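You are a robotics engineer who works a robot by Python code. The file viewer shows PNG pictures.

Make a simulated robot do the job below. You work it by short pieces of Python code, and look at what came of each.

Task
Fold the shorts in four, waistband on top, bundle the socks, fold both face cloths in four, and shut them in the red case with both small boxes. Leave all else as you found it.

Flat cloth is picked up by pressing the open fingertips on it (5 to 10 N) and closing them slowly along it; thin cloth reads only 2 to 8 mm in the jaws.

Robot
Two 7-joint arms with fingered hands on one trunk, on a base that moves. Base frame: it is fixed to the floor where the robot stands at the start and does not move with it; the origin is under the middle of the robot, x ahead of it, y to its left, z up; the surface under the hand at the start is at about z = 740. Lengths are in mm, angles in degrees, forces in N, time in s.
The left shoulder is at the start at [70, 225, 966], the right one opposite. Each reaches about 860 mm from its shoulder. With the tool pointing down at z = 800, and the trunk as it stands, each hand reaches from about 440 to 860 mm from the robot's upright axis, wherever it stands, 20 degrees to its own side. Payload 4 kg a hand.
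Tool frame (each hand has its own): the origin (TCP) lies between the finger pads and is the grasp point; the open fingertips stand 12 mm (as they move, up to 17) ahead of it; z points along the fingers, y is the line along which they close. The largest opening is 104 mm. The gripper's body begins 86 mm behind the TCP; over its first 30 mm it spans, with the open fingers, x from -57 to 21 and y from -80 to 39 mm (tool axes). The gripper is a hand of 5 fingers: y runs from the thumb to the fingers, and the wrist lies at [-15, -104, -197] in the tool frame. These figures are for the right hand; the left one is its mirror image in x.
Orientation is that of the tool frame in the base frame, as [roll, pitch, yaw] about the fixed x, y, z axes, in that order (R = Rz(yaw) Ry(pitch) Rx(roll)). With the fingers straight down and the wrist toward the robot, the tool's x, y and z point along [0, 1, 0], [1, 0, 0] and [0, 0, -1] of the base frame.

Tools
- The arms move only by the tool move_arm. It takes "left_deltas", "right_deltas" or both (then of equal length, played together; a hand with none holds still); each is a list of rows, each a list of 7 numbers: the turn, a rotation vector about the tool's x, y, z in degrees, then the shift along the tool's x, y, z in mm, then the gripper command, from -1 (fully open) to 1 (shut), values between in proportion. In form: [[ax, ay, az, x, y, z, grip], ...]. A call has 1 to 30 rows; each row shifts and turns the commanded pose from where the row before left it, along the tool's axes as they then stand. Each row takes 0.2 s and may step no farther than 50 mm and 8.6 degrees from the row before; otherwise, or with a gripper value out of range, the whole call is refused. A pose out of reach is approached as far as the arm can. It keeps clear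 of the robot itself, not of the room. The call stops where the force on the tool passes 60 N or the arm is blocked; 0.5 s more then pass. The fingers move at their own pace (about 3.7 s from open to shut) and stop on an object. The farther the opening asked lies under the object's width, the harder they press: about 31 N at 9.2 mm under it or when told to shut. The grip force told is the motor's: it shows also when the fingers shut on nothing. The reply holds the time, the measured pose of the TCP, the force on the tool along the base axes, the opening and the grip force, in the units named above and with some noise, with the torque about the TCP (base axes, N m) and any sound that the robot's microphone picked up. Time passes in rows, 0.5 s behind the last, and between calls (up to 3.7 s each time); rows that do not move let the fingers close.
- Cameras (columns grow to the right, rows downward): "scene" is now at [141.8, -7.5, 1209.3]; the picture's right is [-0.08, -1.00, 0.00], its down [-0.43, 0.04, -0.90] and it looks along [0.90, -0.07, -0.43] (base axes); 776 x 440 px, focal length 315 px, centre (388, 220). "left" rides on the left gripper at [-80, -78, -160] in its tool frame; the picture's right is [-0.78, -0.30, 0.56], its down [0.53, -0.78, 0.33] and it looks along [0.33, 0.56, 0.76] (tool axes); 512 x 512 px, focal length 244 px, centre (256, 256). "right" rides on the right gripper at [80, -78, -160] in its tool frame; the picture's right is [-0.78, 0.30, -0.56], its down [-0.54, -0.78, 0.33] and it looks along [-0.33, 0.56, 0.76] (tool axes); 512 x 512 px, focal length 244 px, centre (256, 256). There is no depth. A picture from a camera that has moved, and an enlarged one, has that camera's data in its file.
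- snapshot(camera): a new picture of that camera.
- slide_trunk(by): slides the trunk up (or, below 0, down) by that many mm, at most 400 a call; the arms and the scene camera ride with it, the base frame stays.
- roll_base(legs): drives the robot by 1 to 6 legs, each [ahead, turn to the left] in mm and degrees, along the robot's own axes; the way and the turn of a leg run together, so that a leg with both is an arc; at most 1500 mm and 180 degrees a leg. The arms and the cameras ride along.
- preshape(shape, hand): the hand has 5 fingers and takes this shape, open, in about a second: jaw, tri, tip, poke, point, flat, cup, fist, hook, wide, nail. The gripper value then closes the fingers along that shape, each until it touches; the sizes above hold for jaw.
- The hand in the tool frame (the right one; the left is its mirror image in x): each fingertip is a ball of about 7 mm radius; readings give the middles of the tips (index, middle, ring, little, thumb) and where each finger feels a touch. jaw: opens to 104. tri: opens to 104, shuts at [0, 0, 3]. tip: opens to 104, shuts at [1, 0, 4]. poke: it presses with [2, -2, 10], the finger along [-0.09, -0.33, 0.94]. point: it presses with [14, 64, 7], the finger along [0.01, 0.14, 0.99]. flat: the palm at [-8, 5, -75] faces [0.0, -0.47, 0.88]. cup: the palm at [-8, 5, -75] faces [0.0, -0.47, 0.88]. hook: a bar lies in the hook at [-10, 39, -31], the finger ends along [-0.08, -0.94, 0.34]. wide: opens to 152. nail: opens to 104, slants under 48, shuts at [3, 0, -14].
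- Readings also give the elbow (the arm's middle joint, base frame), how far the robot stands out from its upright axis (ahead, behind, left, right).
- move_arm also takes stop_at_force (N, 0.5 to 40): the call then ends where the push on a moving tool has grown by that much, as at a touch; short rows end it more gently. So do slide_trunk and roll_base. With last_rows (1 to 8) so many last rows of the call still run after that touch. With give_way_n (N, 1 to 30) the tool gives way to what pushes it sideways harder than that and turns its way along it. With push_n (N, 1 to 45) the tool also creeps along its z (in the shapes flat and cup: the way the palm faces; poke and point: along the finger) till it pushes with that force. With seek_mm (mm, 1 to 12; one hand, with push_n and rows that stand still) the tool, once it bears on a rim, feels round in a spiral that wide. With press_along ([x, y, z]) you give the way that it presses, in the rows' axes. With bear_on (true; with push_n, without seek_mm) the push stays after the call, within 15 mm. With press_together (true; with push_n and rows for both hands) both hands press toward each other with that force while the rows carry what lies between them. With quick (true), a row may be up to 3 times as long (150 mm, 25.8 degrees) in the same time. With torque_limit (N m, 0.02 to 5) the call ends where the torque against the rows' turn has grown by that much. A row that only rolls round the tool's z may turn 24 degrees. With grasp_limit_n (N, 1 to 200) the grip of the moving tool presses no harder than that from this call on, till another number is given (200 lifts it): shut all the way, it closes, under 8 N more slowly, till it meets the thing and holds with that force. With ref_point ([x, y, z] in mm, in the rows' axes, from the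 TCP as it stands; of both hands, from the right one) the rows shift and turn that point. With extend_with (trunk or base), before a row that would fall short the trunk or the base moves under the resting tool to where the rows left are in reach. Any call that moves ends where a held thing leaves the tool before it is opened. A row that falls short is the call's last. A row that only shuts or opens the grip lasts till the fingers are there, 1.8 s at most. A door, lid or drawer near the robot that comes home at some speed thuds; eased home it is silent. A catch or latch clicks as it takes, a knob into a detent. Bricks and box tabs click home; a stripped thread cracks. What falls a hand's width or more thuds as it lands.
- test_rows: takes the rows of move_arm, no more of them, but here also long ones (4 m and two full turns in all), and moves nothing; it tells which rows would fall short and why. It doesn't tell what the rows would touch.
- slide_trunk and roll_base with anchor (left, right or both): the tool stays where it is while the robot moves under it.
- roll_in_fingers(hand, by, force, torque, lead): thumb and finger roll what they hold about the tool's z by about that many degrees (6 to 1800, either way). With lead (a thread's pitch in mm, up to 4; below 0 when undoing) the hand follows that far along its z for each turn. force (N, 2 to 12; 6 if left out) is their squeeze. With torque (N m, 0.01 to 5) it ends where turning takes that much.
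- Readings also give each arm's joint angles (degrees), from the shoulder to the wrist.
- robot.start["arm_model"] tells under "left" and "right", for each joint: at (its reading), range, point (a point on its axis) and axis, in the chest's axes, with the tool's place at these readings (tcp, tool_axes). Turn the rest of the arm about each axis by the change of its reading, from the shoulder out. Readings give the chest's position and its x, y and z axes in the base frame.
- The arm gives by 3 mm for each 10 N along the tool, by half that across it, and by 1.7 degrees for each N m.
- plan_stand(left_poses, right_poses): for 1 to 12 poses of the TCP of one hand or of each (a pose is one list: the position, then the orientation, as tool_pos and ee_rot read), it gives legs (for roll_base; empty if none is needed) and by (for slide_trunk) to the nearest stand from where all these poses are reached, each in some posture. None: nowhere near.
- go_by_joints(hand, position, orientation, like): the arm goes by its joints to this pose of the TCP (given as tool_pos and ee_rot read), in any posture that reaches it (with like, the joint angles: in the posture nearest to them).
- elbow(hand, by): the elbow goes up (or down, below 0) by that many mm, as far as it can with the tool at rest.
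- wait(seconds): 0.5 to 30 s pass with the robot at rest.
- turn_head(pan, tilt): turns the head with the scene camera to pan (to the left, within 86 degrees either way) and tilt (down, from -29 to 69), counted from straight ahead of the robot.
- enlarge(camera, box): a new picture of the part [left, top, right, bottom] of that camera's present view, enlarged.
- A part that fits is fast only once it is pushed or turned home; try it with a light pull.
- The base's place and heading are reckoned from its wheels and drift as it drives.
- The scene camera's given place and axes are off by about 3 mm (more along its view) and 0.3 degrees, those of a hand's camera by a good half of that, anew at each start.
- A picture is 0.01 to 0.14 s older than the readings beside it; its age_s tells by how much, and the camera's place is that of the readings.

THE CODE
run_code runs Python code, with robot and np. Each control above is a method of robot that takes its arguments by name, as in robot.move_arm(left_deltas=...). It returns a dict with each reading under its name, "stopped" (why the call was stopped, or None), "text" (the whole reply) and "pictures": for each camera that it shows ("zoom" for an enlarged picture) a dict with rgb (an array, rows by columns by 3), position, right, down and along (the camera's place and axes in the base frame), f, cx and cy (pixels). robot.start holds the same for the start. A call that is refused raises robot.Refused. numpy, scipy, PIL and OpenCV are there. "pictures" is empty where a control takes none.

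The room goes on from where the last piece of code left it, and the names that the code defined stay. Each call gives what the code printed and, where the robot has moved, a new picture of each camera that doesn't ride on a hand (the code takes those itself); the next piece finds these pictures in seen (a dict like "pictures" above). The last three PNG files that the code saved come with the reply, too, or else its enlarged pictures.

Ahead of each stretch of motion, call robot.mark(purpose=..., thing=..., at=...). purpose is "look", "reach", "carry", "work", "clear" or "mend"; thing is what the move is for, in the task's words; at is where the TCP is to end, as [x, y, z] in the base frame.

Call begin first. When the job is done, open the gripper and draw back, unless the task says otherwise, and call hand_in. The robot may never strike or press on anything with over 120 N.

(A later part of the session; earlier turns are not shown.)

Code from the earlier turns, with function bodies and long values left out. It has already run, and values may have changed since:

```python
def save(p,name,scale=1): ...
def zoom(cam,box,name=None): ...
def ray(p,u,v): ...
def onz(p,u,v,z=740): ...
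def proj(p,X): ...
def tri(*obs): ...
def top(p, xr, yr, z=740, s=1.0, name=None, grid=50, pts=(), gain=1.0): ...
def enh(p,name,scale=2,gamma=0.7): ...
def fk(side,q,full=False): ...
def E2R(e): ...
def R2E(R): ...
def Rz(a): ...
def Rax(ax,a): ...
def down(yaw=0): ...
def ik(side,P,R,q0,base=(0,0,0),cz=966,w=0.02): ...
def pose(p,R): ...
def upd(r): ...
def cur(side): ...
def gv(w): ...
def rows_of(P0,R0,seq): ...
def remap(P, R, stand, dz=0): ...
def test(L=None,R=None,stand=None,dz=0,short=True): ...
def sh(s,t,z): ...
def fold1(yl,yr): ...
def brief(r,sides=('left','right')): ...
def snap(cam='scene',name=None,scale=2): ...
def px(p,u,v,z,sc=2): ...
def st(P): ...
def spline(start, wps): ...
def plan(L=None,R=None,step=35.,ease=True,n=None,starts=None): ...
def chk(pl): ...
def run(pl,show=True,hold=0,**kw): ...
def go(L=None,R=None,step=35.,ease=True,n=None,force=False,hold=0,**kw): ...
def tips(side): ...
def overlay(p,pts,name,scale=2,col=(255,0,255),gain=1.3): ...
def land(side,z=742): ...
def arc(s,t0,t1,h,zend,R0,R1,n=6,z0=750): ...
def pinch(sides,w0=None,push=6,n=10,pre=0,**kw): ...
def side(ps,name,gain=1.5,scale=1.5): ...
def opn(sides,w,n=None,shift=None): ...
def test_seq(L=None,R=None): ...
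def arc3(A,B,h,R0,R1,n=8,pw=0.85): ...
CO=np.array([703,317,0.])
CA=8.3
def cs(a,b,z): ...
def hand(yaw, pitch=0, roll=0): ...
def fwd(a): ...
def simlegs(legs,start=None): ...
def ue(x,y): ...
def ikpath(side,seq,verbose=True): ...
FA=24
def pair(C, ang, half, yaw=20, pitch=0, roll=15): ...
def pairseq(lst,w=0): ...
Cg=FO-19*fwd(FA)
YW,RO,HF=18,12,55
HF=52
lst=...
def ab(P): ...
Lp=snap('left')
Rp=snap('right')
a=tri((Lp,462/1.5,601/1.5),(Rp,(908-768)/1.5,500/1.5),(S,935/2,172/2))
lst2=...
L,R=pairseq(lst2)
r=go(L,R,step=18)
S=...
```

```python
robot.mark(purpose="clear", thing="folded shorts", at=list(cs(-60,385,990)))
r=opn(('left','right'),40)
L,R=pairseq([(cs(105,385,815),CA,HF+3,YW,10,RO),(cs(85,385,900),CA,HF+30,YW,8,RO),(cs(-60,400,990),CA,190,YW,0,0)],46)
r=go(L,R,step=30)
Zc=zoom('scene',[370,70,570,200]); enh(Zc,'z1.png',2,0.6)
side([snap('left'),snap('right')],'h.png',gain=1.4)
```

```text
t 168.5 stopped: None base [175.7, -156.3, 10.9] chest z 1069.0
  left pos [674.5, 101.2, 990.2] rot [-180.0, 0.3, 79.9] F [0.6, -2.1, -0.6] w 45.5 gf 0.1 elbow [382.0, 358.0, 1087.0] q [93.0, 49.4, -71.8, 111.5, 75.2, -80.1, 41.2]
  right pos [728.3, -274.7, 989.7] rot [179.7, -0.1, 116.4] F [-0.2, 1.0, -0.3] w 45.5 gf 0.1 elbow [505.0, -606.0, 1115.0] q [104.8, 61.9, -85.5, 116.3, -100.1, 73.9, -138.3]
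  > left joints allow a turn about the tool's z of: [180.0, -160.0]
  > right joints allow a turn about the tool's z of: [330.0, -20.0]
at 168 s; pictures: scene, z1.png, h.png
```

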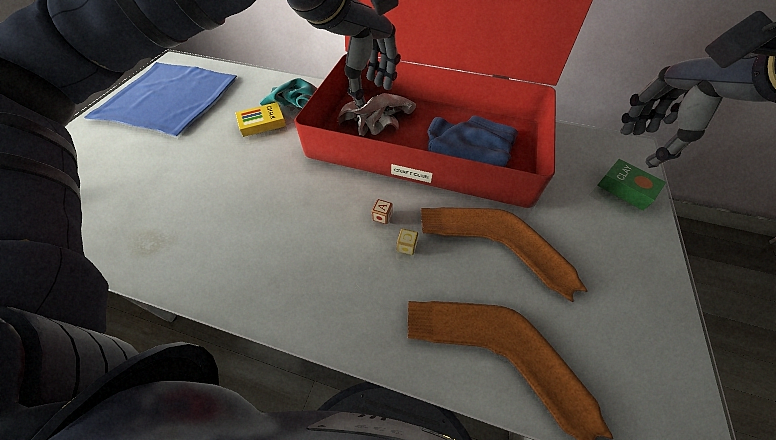

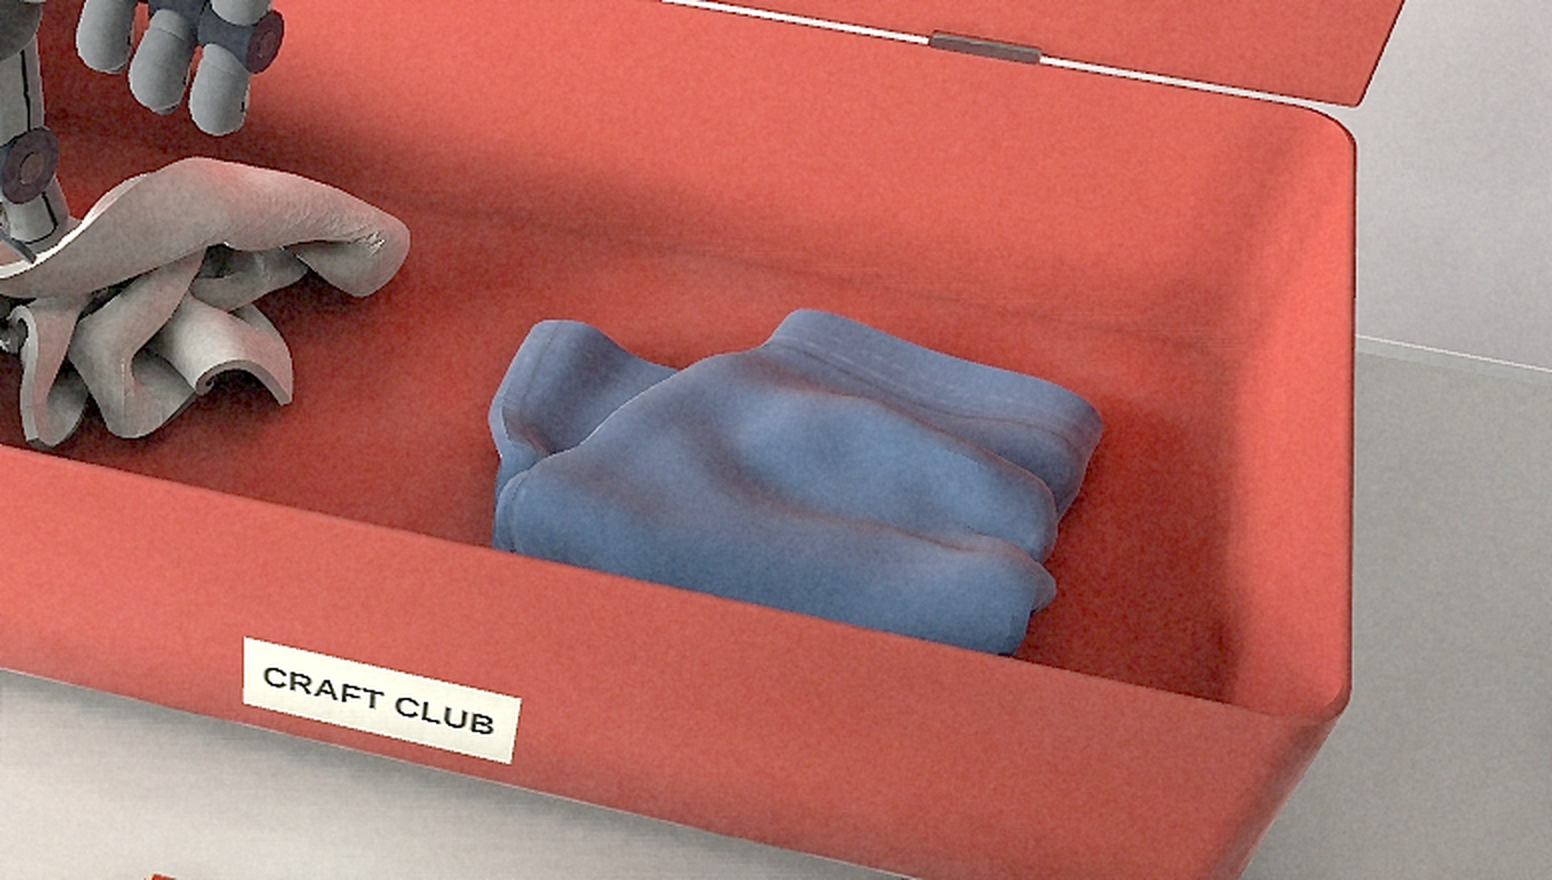

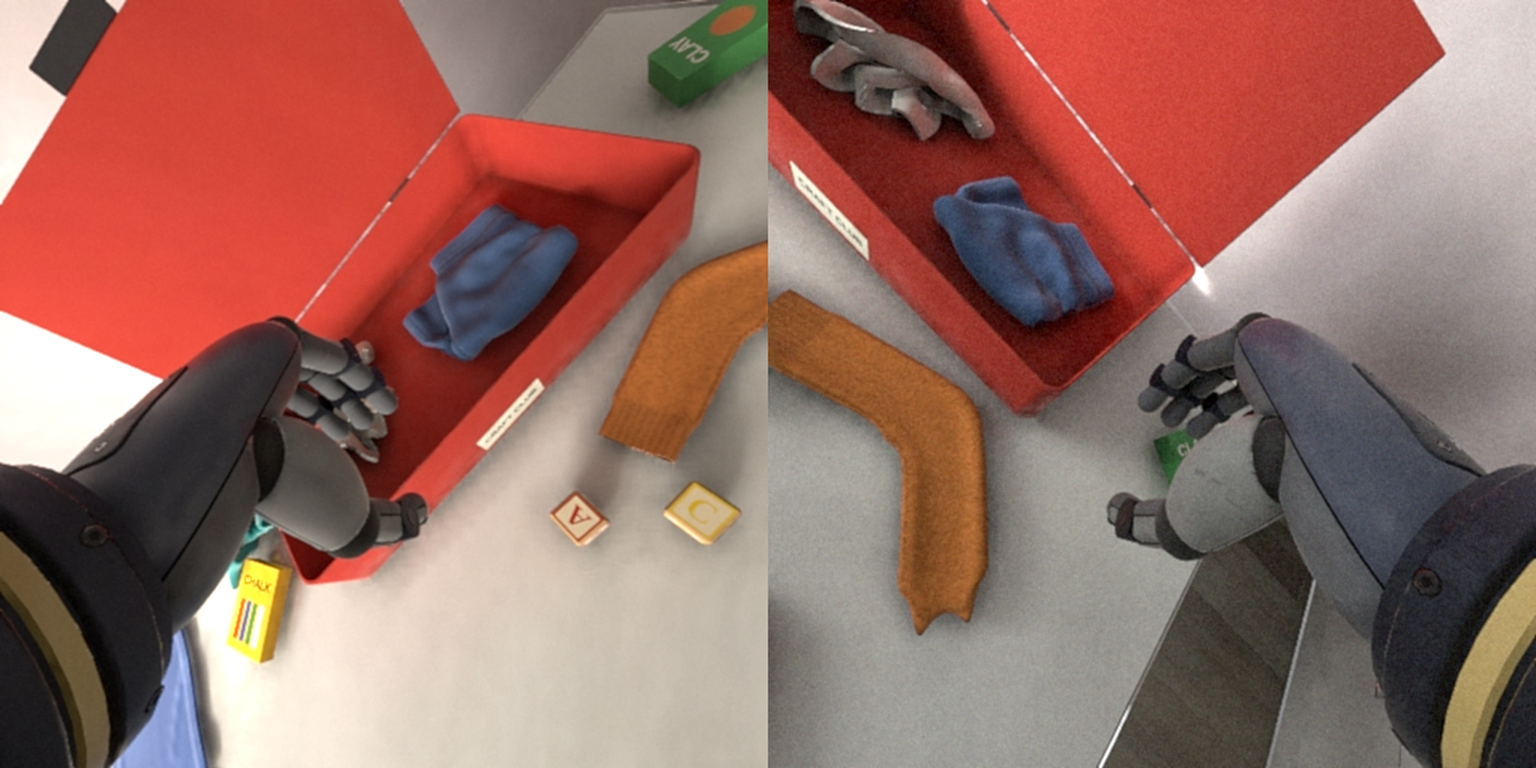

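```python
a=zoom('left',[255,120,395,260]); b=zoom('right',[95,100,235,240])
enh(a,'z1.png',2,0.6); enh(b,'z2.png',2,0.6)
def topc(p,z,name,s=2.2,ar=(-20,320),br=(-20,560),gain=1.5):
    q=dict(p); Rm=Rz(-CA)
    q['position']=Rm@(np.array(p['position'])-CO)
    for k in('right','down','along'): q[k]=Rm@np.array(p[k])
    return top(q,ar,(-br[1],-br[0]),z=z,s=s,name=name,gain=gain)
topc(a,765,'t1.png',s=3,ar=(50,300),br=(250,540))
```

```text
at 168 s; pictures: z1.png, z2.png, t1.png
```

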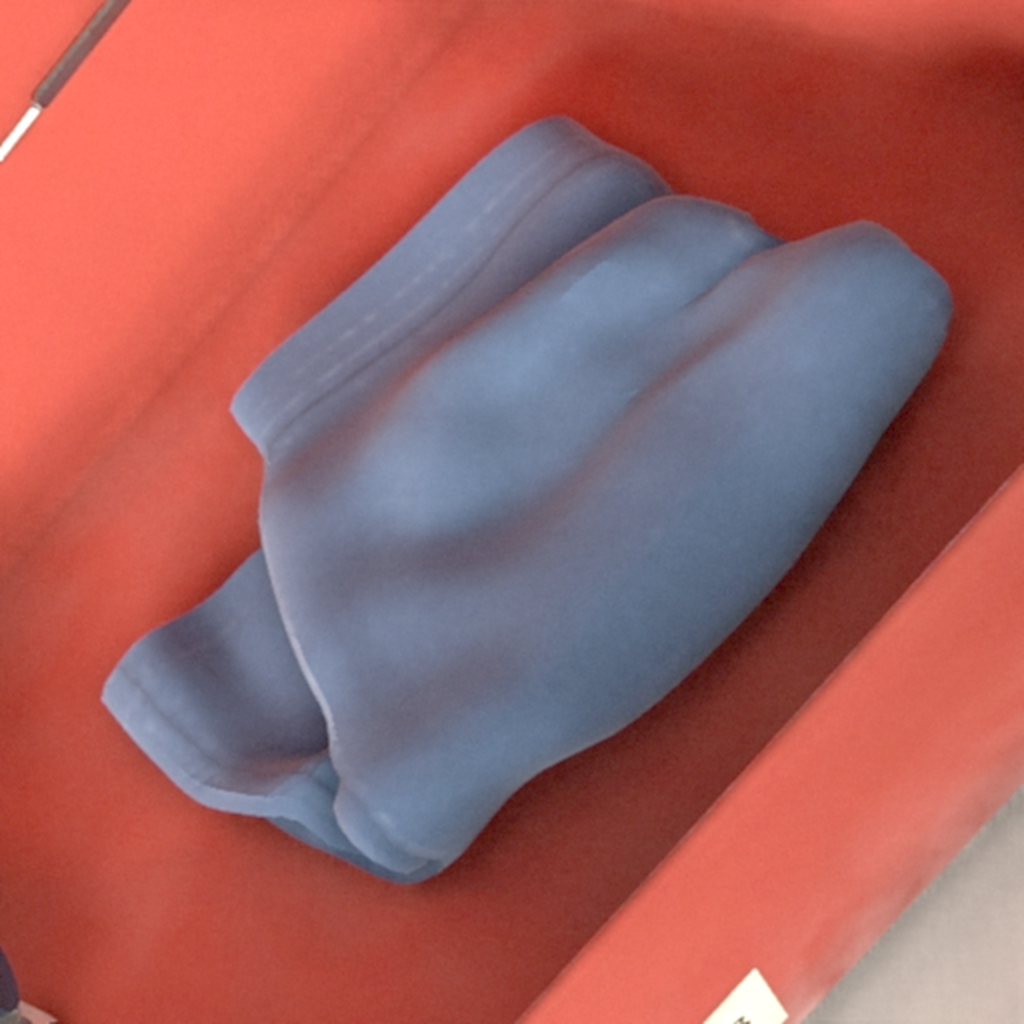

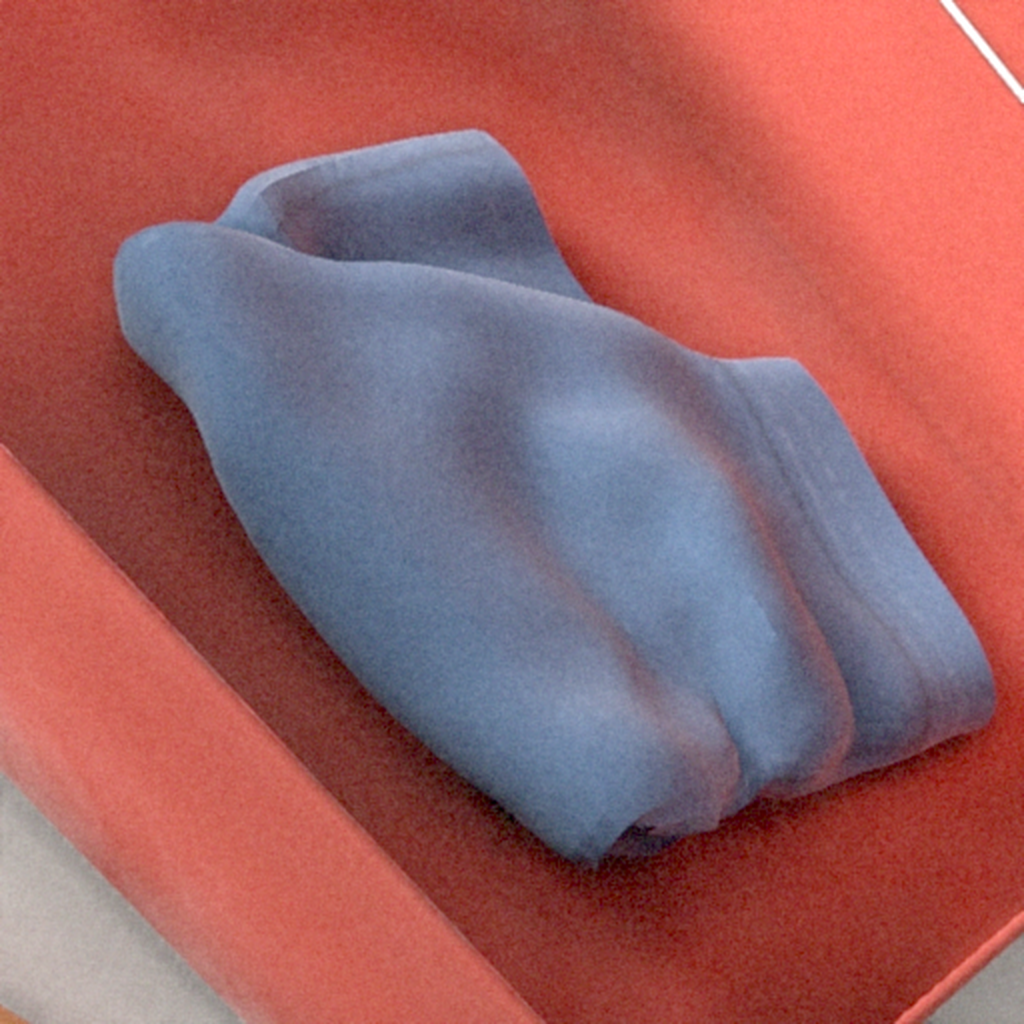

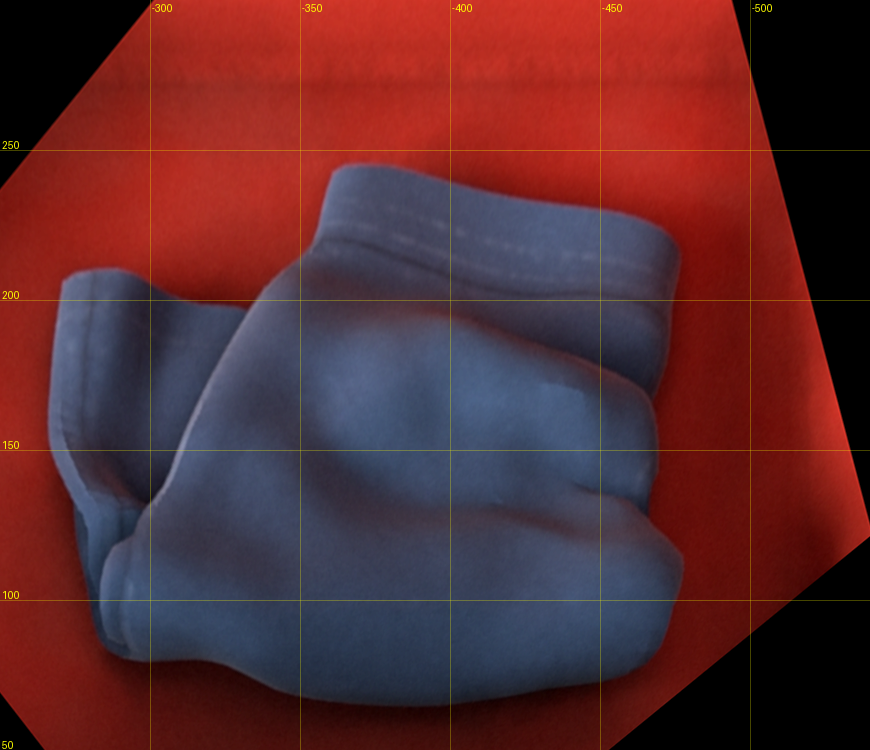

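```python
def T3(*o):
    X,e=tri(*[(p,u/2,v/2) for p,u,v in o]); return ab(X),e
print('waist L',T3((a,232,408),(b,795,360),(Zc,795,312)))
print('waist R',T3((a,560,117),(b,992,690),(Zc,1095,405)))
print('band seam L',T3((a,268,460),(b,718,360),(Zc,765,345)))
print('hem L',T3((a,103,695),(b,470,131),(Zc,540,322)))
print('leg kink',T3((a,205,800),(b,262,177),(Zc,490,410)))
print('crease L',T3((a,400,878),(b,125,240),(Zc,497,535)))
print('crease R',T3((a,950,310),(b,592,865)))
print('hump R',T3((a,720,205),(b,845,740),(Zc,1050,495)))
topc(b,765,'t1.png',s=3,ar=(50,300),br=(250,540))
topc(Zc,765,'t2.png',s=3,ar=(50,300),br=(250,540))
```

```text
waist L (array([254., 365., 755.]), [1.2, 3.1, 2.8])
waist R (array([221., 478., 763.]), [1.7, 2.5, 1.1])
band seam L (array([226., 357., 758.]), [1.9, 3.1, 2.6])
hem L (array([211., 274., 760.]), [1.6, 1.3, 2.8])
leg kink (array([149., 269., 763.]), [3.7, 4.3, 1.8])
crease L (array([ 91., 285., 766.]), [2.7, 7.1, 5.3])
crease R (array([ 73., 460., 775.]), [0.2, 0.2])
hump R (array([154., 467., 772.]), [5.8, 5.4, 1.2])
at 168 s; pictures: t1.png, t2.png
```

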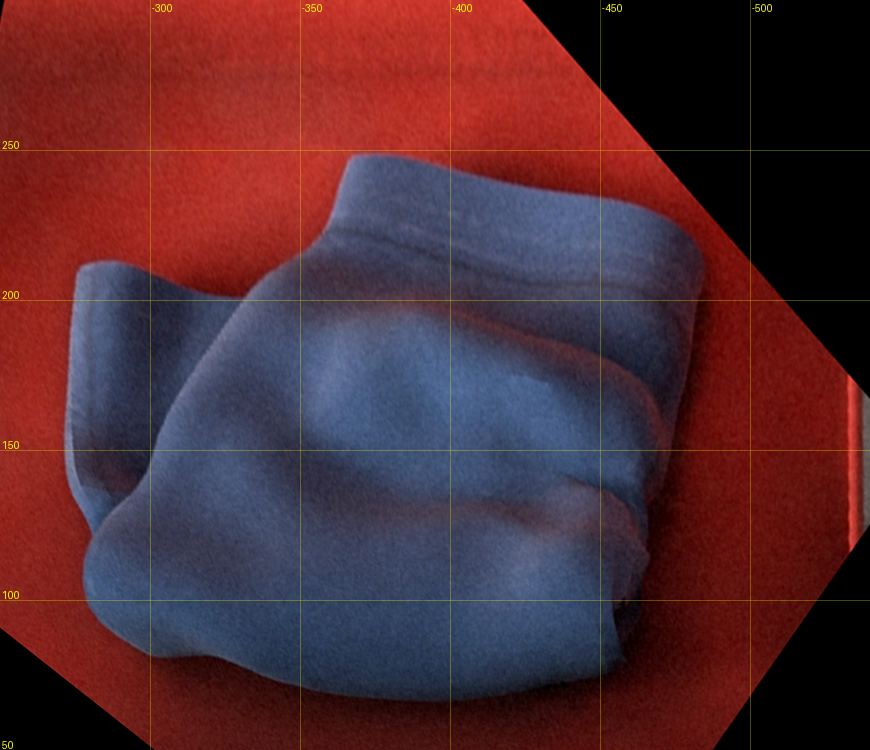

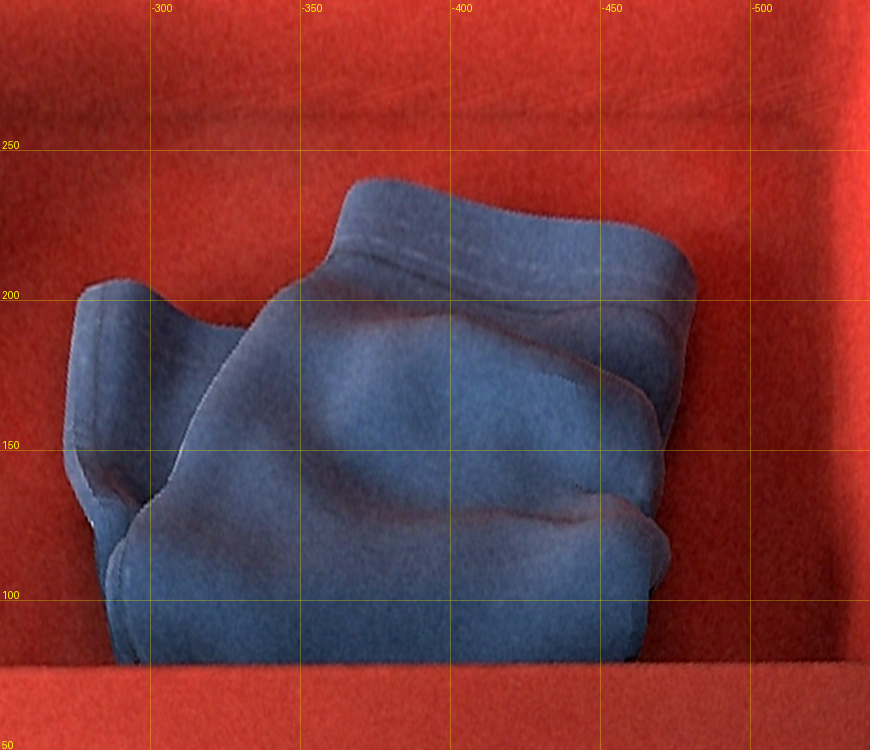

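```python
RL=hand(CA-40,0)
seq=[(cs(105,365,900),RL,12),(cs(122,372,810),RL,12),(cs(120,372,773),RL,12)]
seq2=[(cs(72,372,772),RL,12)]
print(test(seq+seq2))
robot.mark(purpose="mend", thing="folded shorts", at=list(seq2[0][0]))
r=go(seq,None,step=25)
b=zoom('right',[95,100,235,240]); c=zoom('left',[170,170,400,400]); side([b,c],'h1.png',gain=1.7)
r=go(seq2,None,n=8)
b=zoom('right',[95,100,235,240]); c=zoom('left',[170,170,400,400]); side([b,c],'h2.png',gain=1.7)
```

```text
REFUSED 12.0 is not a number from -1 to 1
t 172.2 stopped: None base [175.7, -156.3, 10.9] chest z 1069.3
  left pos [875.2, -32.3, 772.2] rot [-179.5, 0.0, 58.7] F [-0.7, 0.4, 0.3] w 11.2 gf 0.0 elbow [513.0, 163.0, 990.0] q [75.4, 7.1, -78.0, 47.2, 75.0, -51.0, -4.1]
  > left joints allow a turn about the tool's z of: [20.0, -80.0]
t 174.3 stopped: None base [175.7, -156.3, 10.9] chest z 1069.3
  left pos [827.9, -40.2, 771.6] rot [-179.9, 0.0, 58.3] F [0.9, -0.2, 0.4] w 10.7 gf 0.1 elbow [495.0, 208.0, 981.0] q [73.6, 15.6, -80.0, 66.9, 67.7, -52.2, 9.5]
  > left joints allow a turn about the tool's z of: [50.0, -110.0]
at 174 s; pictures: scene, h1.png, h2.png
```

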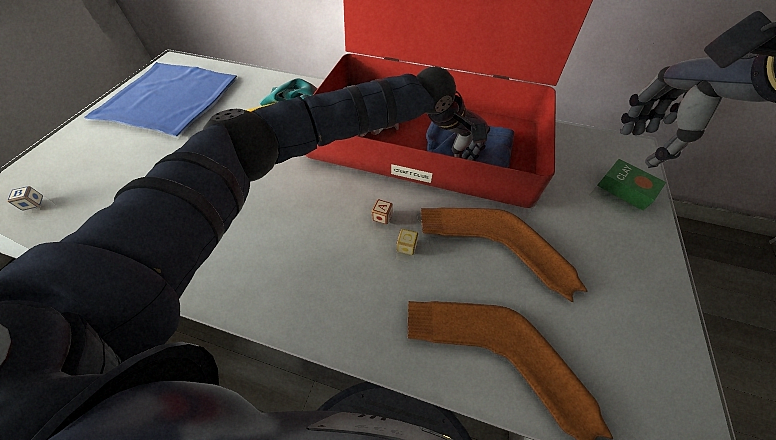

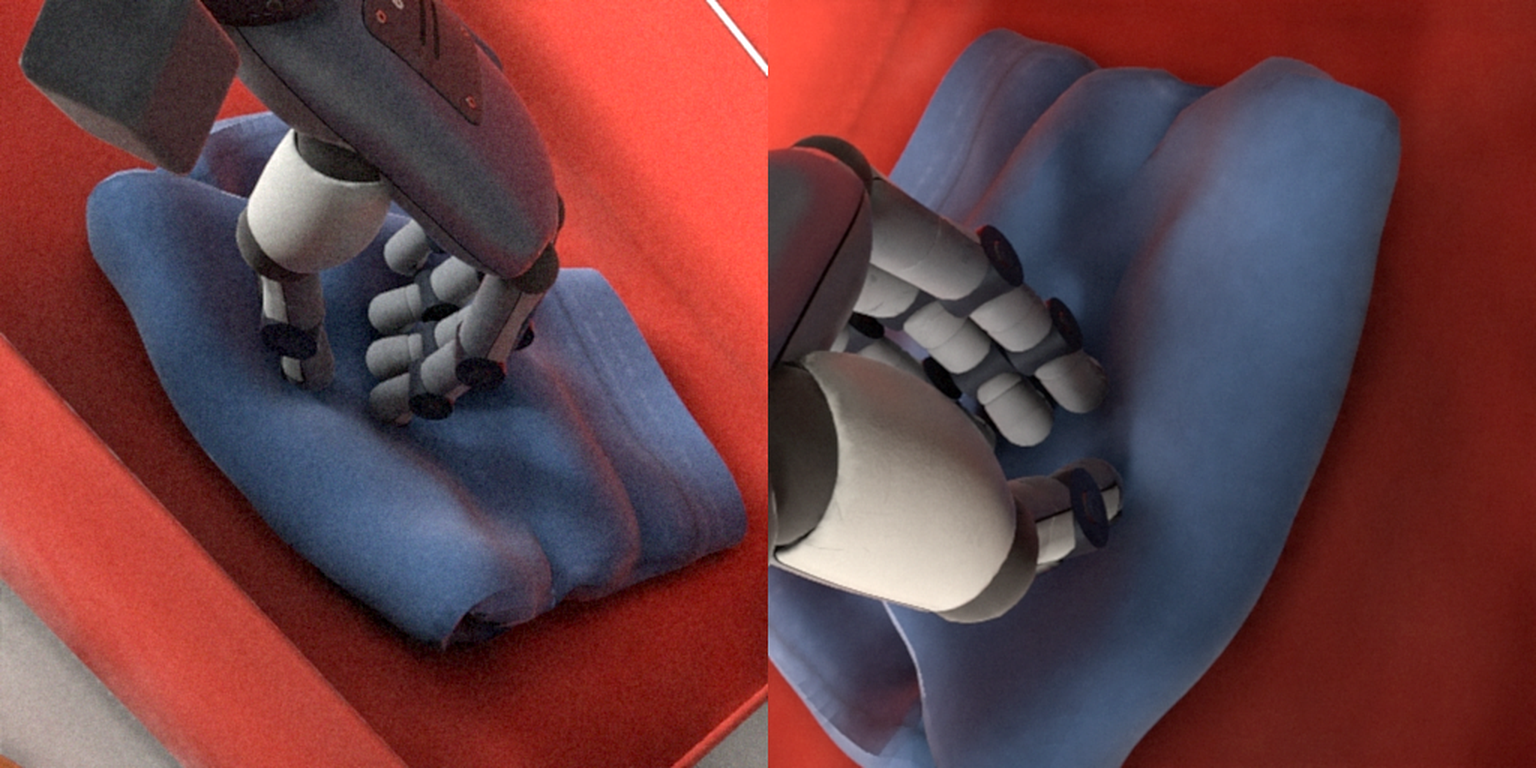

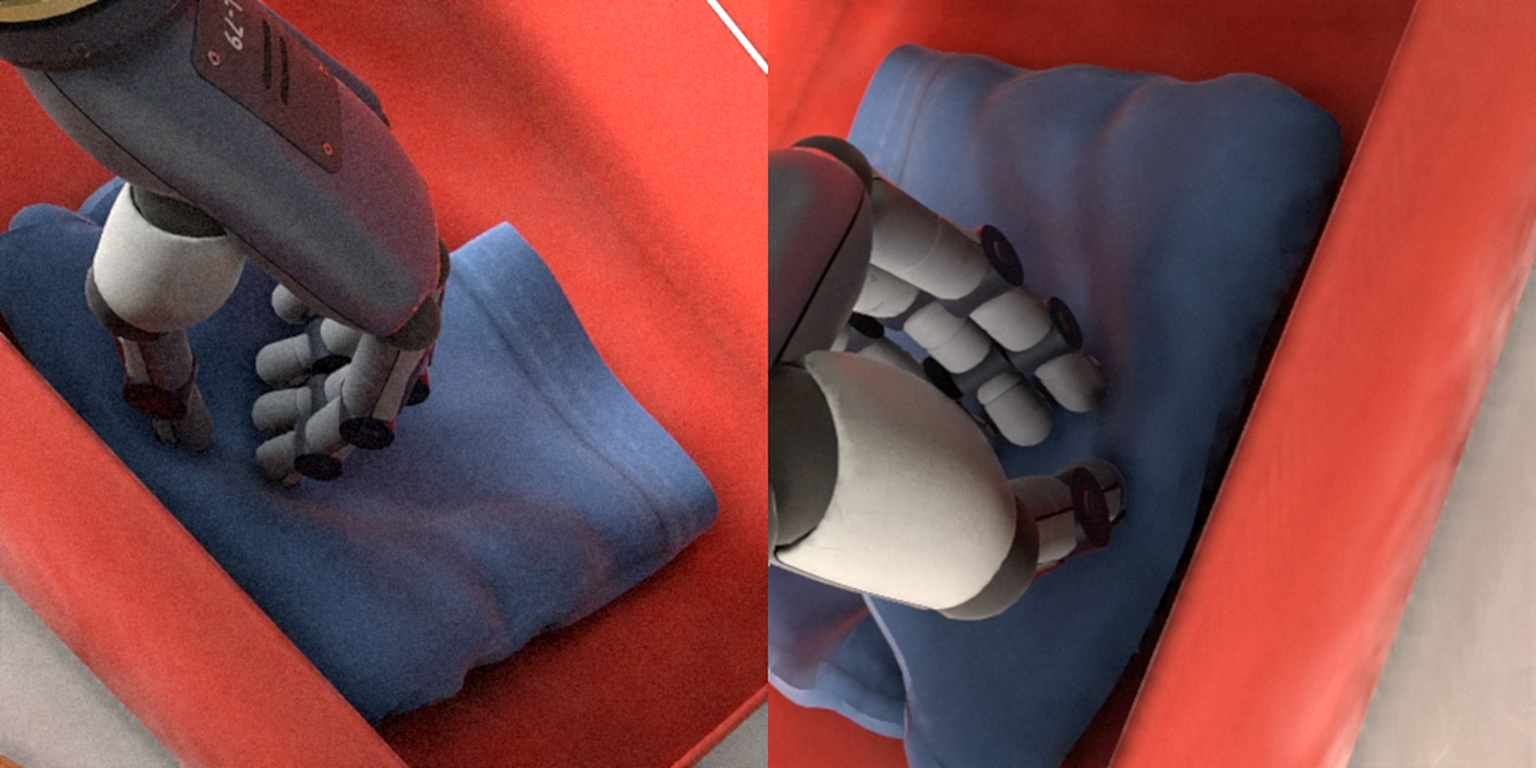

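```python
Zc=zoom('scene',[370,70,570,200]); enh(Zc,'z1.png',2,0.6)
b=zoom('right',[85,90,245,250]); c=snap('left')
topc(b,762,'t1.png',s=3,ar=(0,300),br=(250,540))
topc(c,762,'t2.png',s=3,ar=(0,300),br=(250,540))
```

```text
at 174 s; pictures: z1.png, t1.png, t2.png
```

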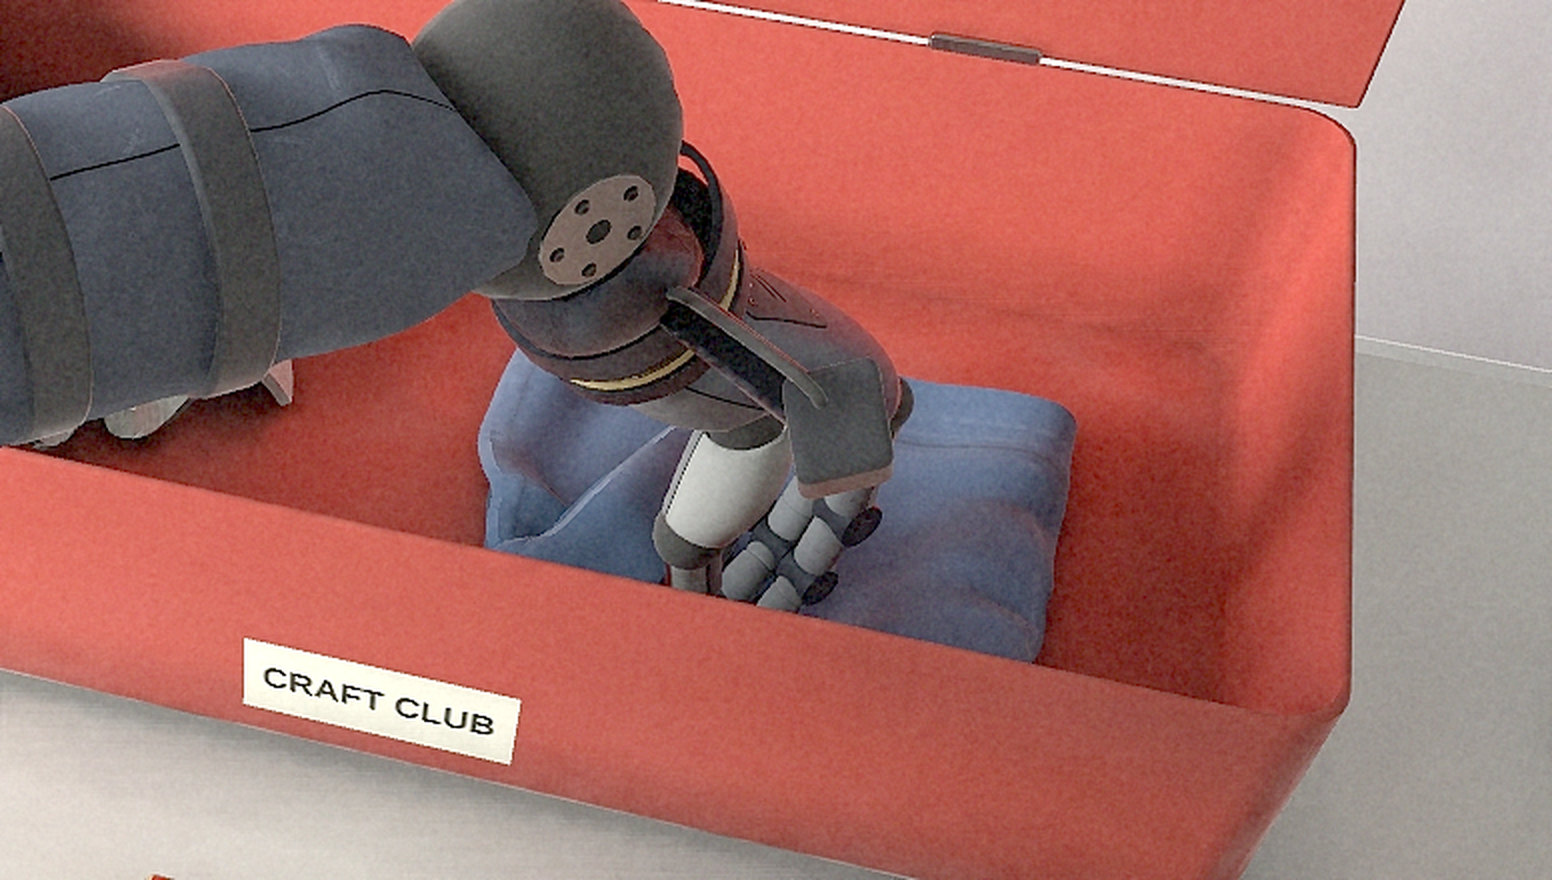

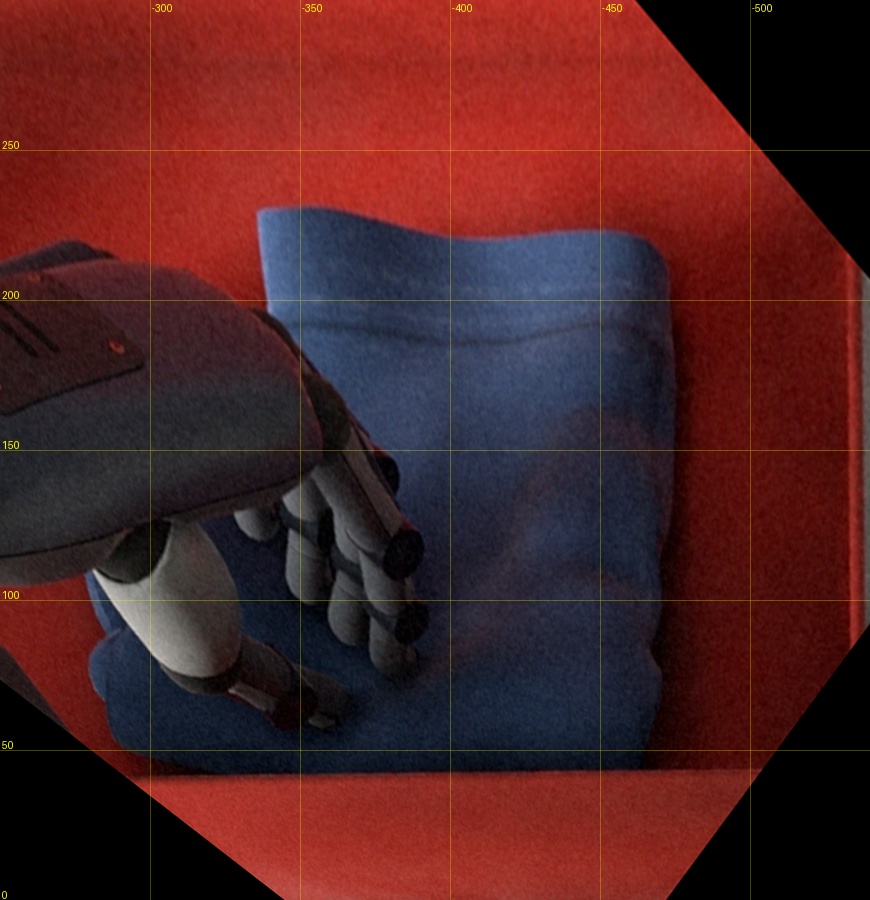

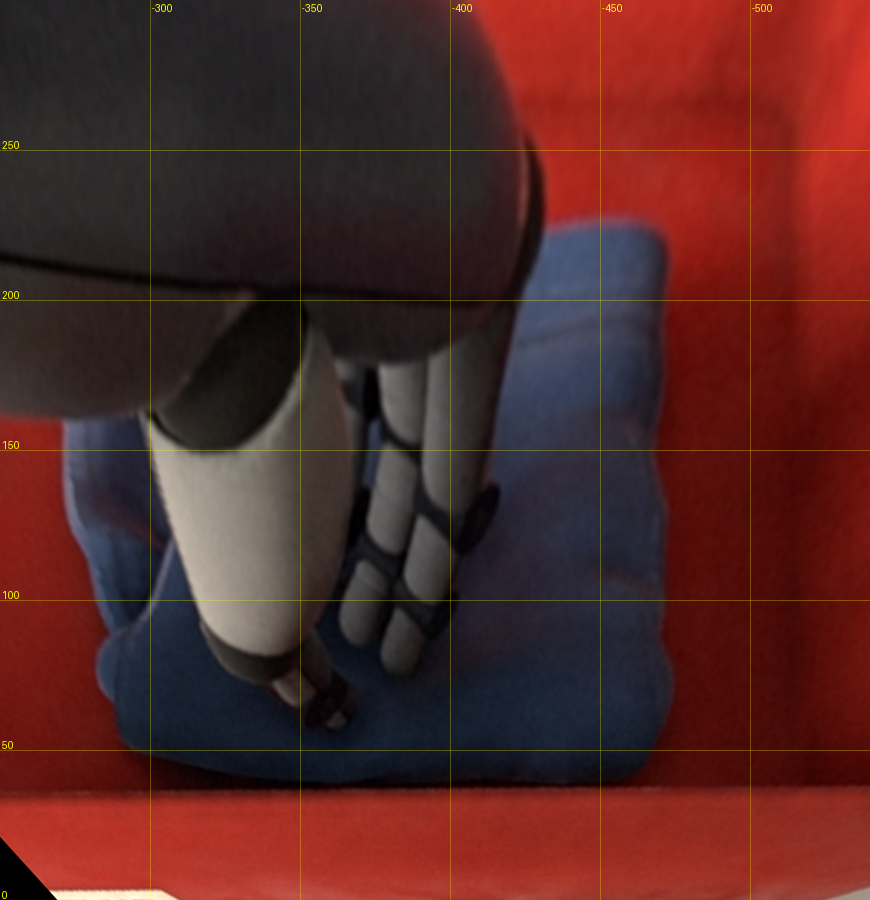

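```python
nC=Rz(CA)@np.array([0,1.,0])
RL2=Rax(nC,16)@RL
r=go([(cs(50,372,772),RL2,12)],None,n=6)
robot.mark(purpose="clear", thing="folded shorts", at=list(cs(-60,230,990)))
r=go([(cs(56,372,815),RL2,12),(cs(55,350,900),RL,30),(cs(-70,235,975),hand(-20),46)],None,step=28)
Zc=zoom('scene',[370,70,570,200]); enh(Zc,'z1.png',2,0.6)
b=zoom('right',[85,90,245,250]); a=snap('left')
topc(b,762,'t1.png',s=3,ar=(0,300),br=(250,540))
topc(a,762,'t2.png',s=3,ar=(0,300),br=(250,540))
```

```text
t 176.7 stopped: None base [175.7, -156.3, 10.9] chest z 1069.3
  left pos [806.2, -43.2, 771.8] rot [-167.9, 10.3, 59.1] F [0.8, 0.2, -0.7] w 10.9 gf 0.0 elbow [508.0, 181.0, 990.0] q [75.3, 10.4, -77.6, 54.6, 82.5, -64.3, 0.9]
  > left joints allow a turn about the tool's z of: [30.0, -90.0]
t 180.0 stopped: None base [175.7, -156.3, 10.9] chest z 1069.2
  left pos [667.5, 73.1, 974.5] rot [179.8, 0.0, 70.0] F [0.5, -1.8, -0.8] w 43.4 gf 0.0 elbow [389.0, 354.0, 1076.0] q [89.9, 48.0, -70.9, 113.0, 76.7, -76.6, 34.3]
  > left joints allow a turn about the tool's z of: [180.0, -170.0]
at 180 s; pictures: scene, z1.png, t1.png, t2.png
```

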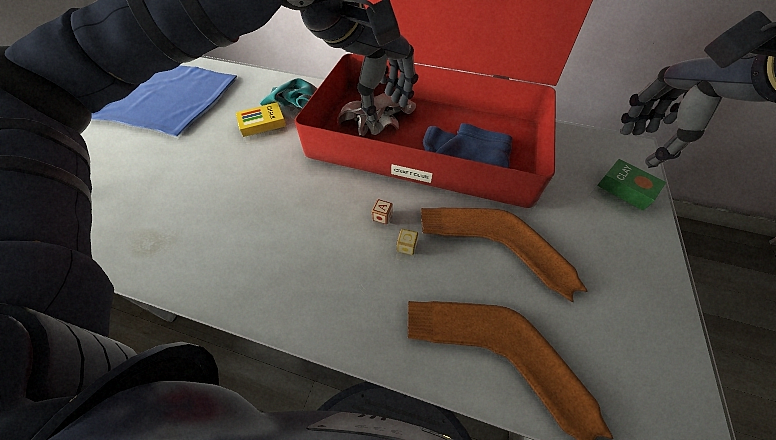

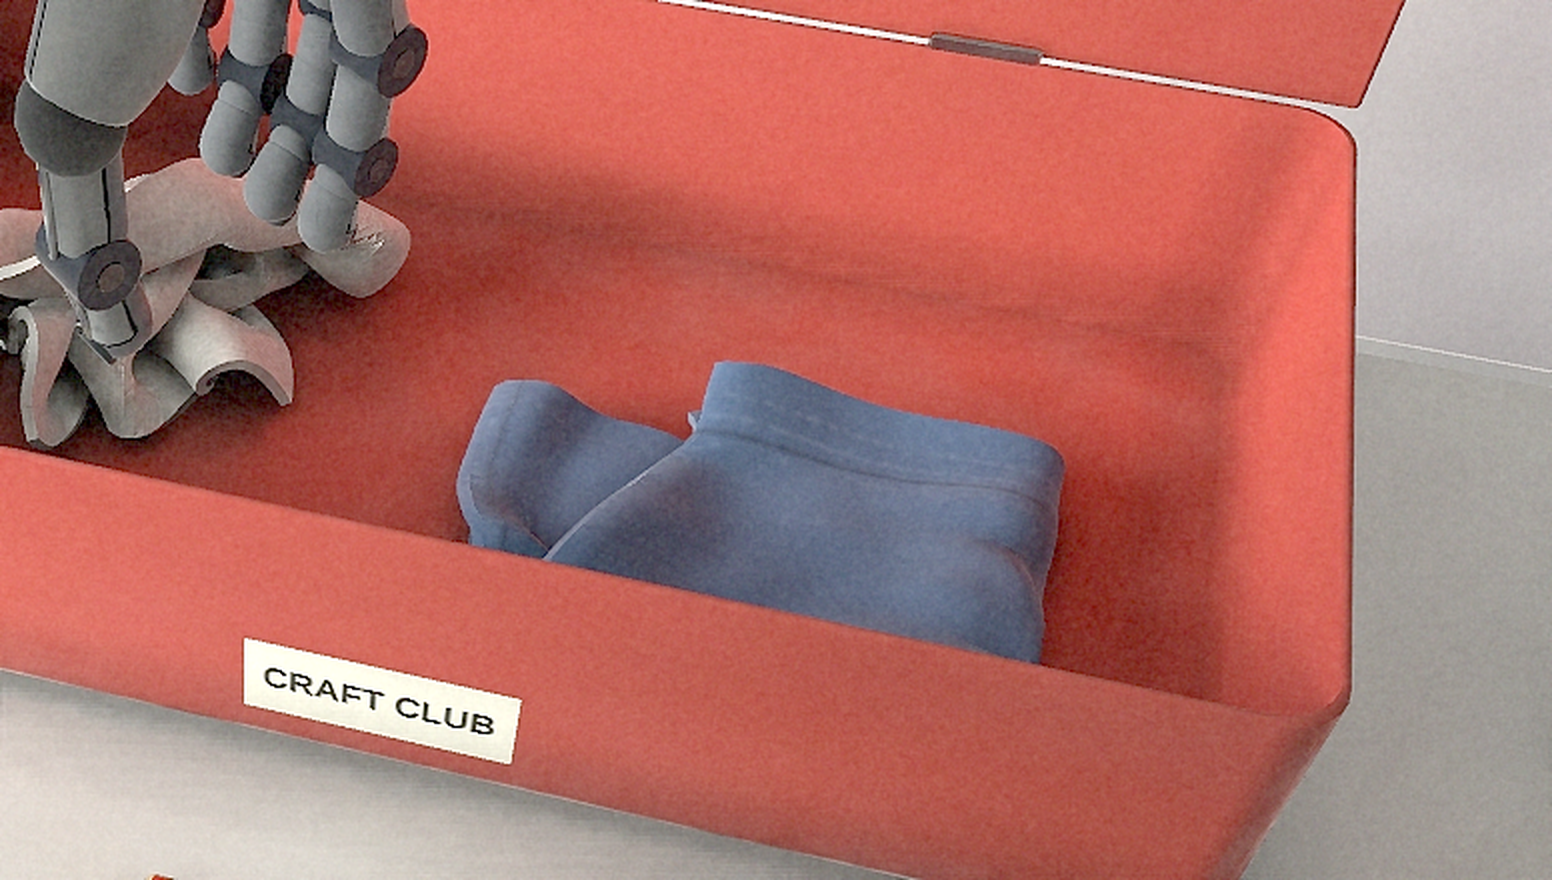

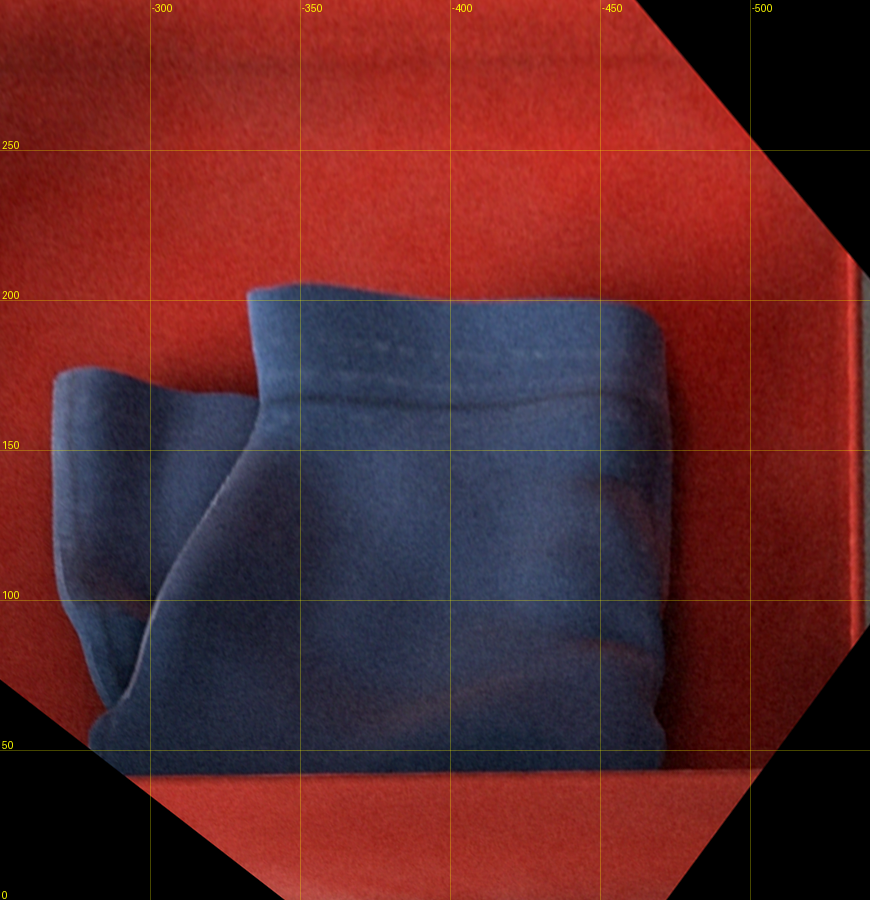

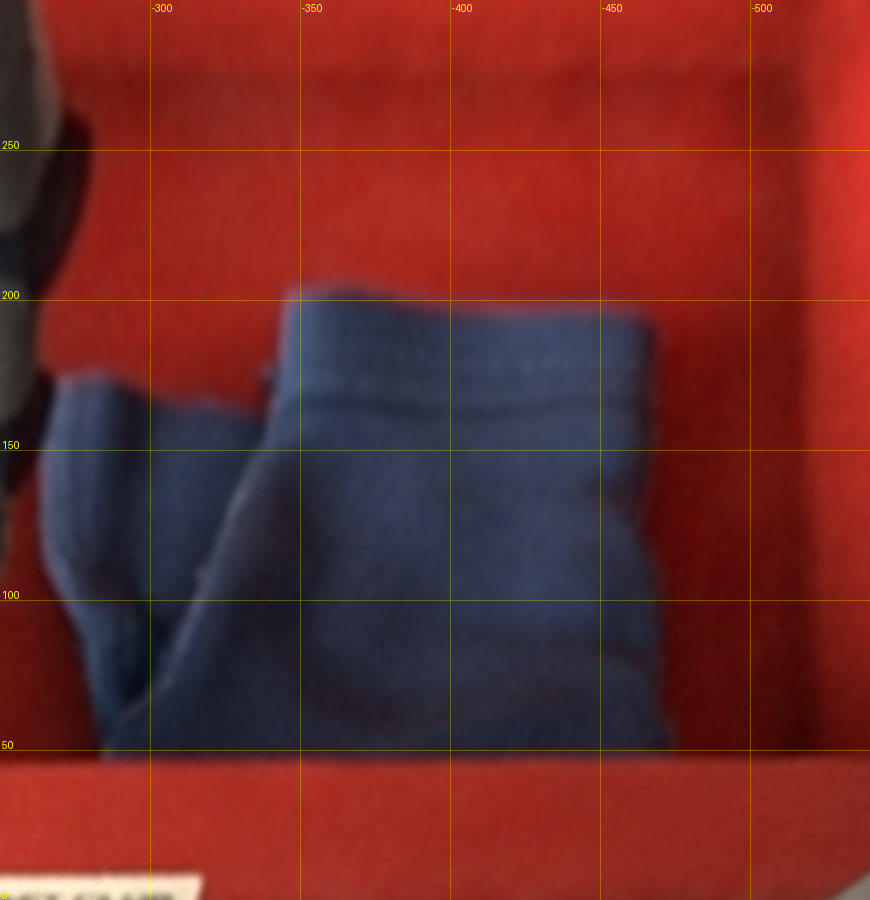

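```python
a=zoom('left',[250,130,400,280]); enh(a,'z1.png',2,0.6); enh(b,'z2.png',2,0.6)
Zc2=zoom('scene',[415,110,525,175]); enh(Zc2,'z3.png',2,0.6)
```

```text
at 180 s; pictures: z1.png, z2.png, z3.png
```

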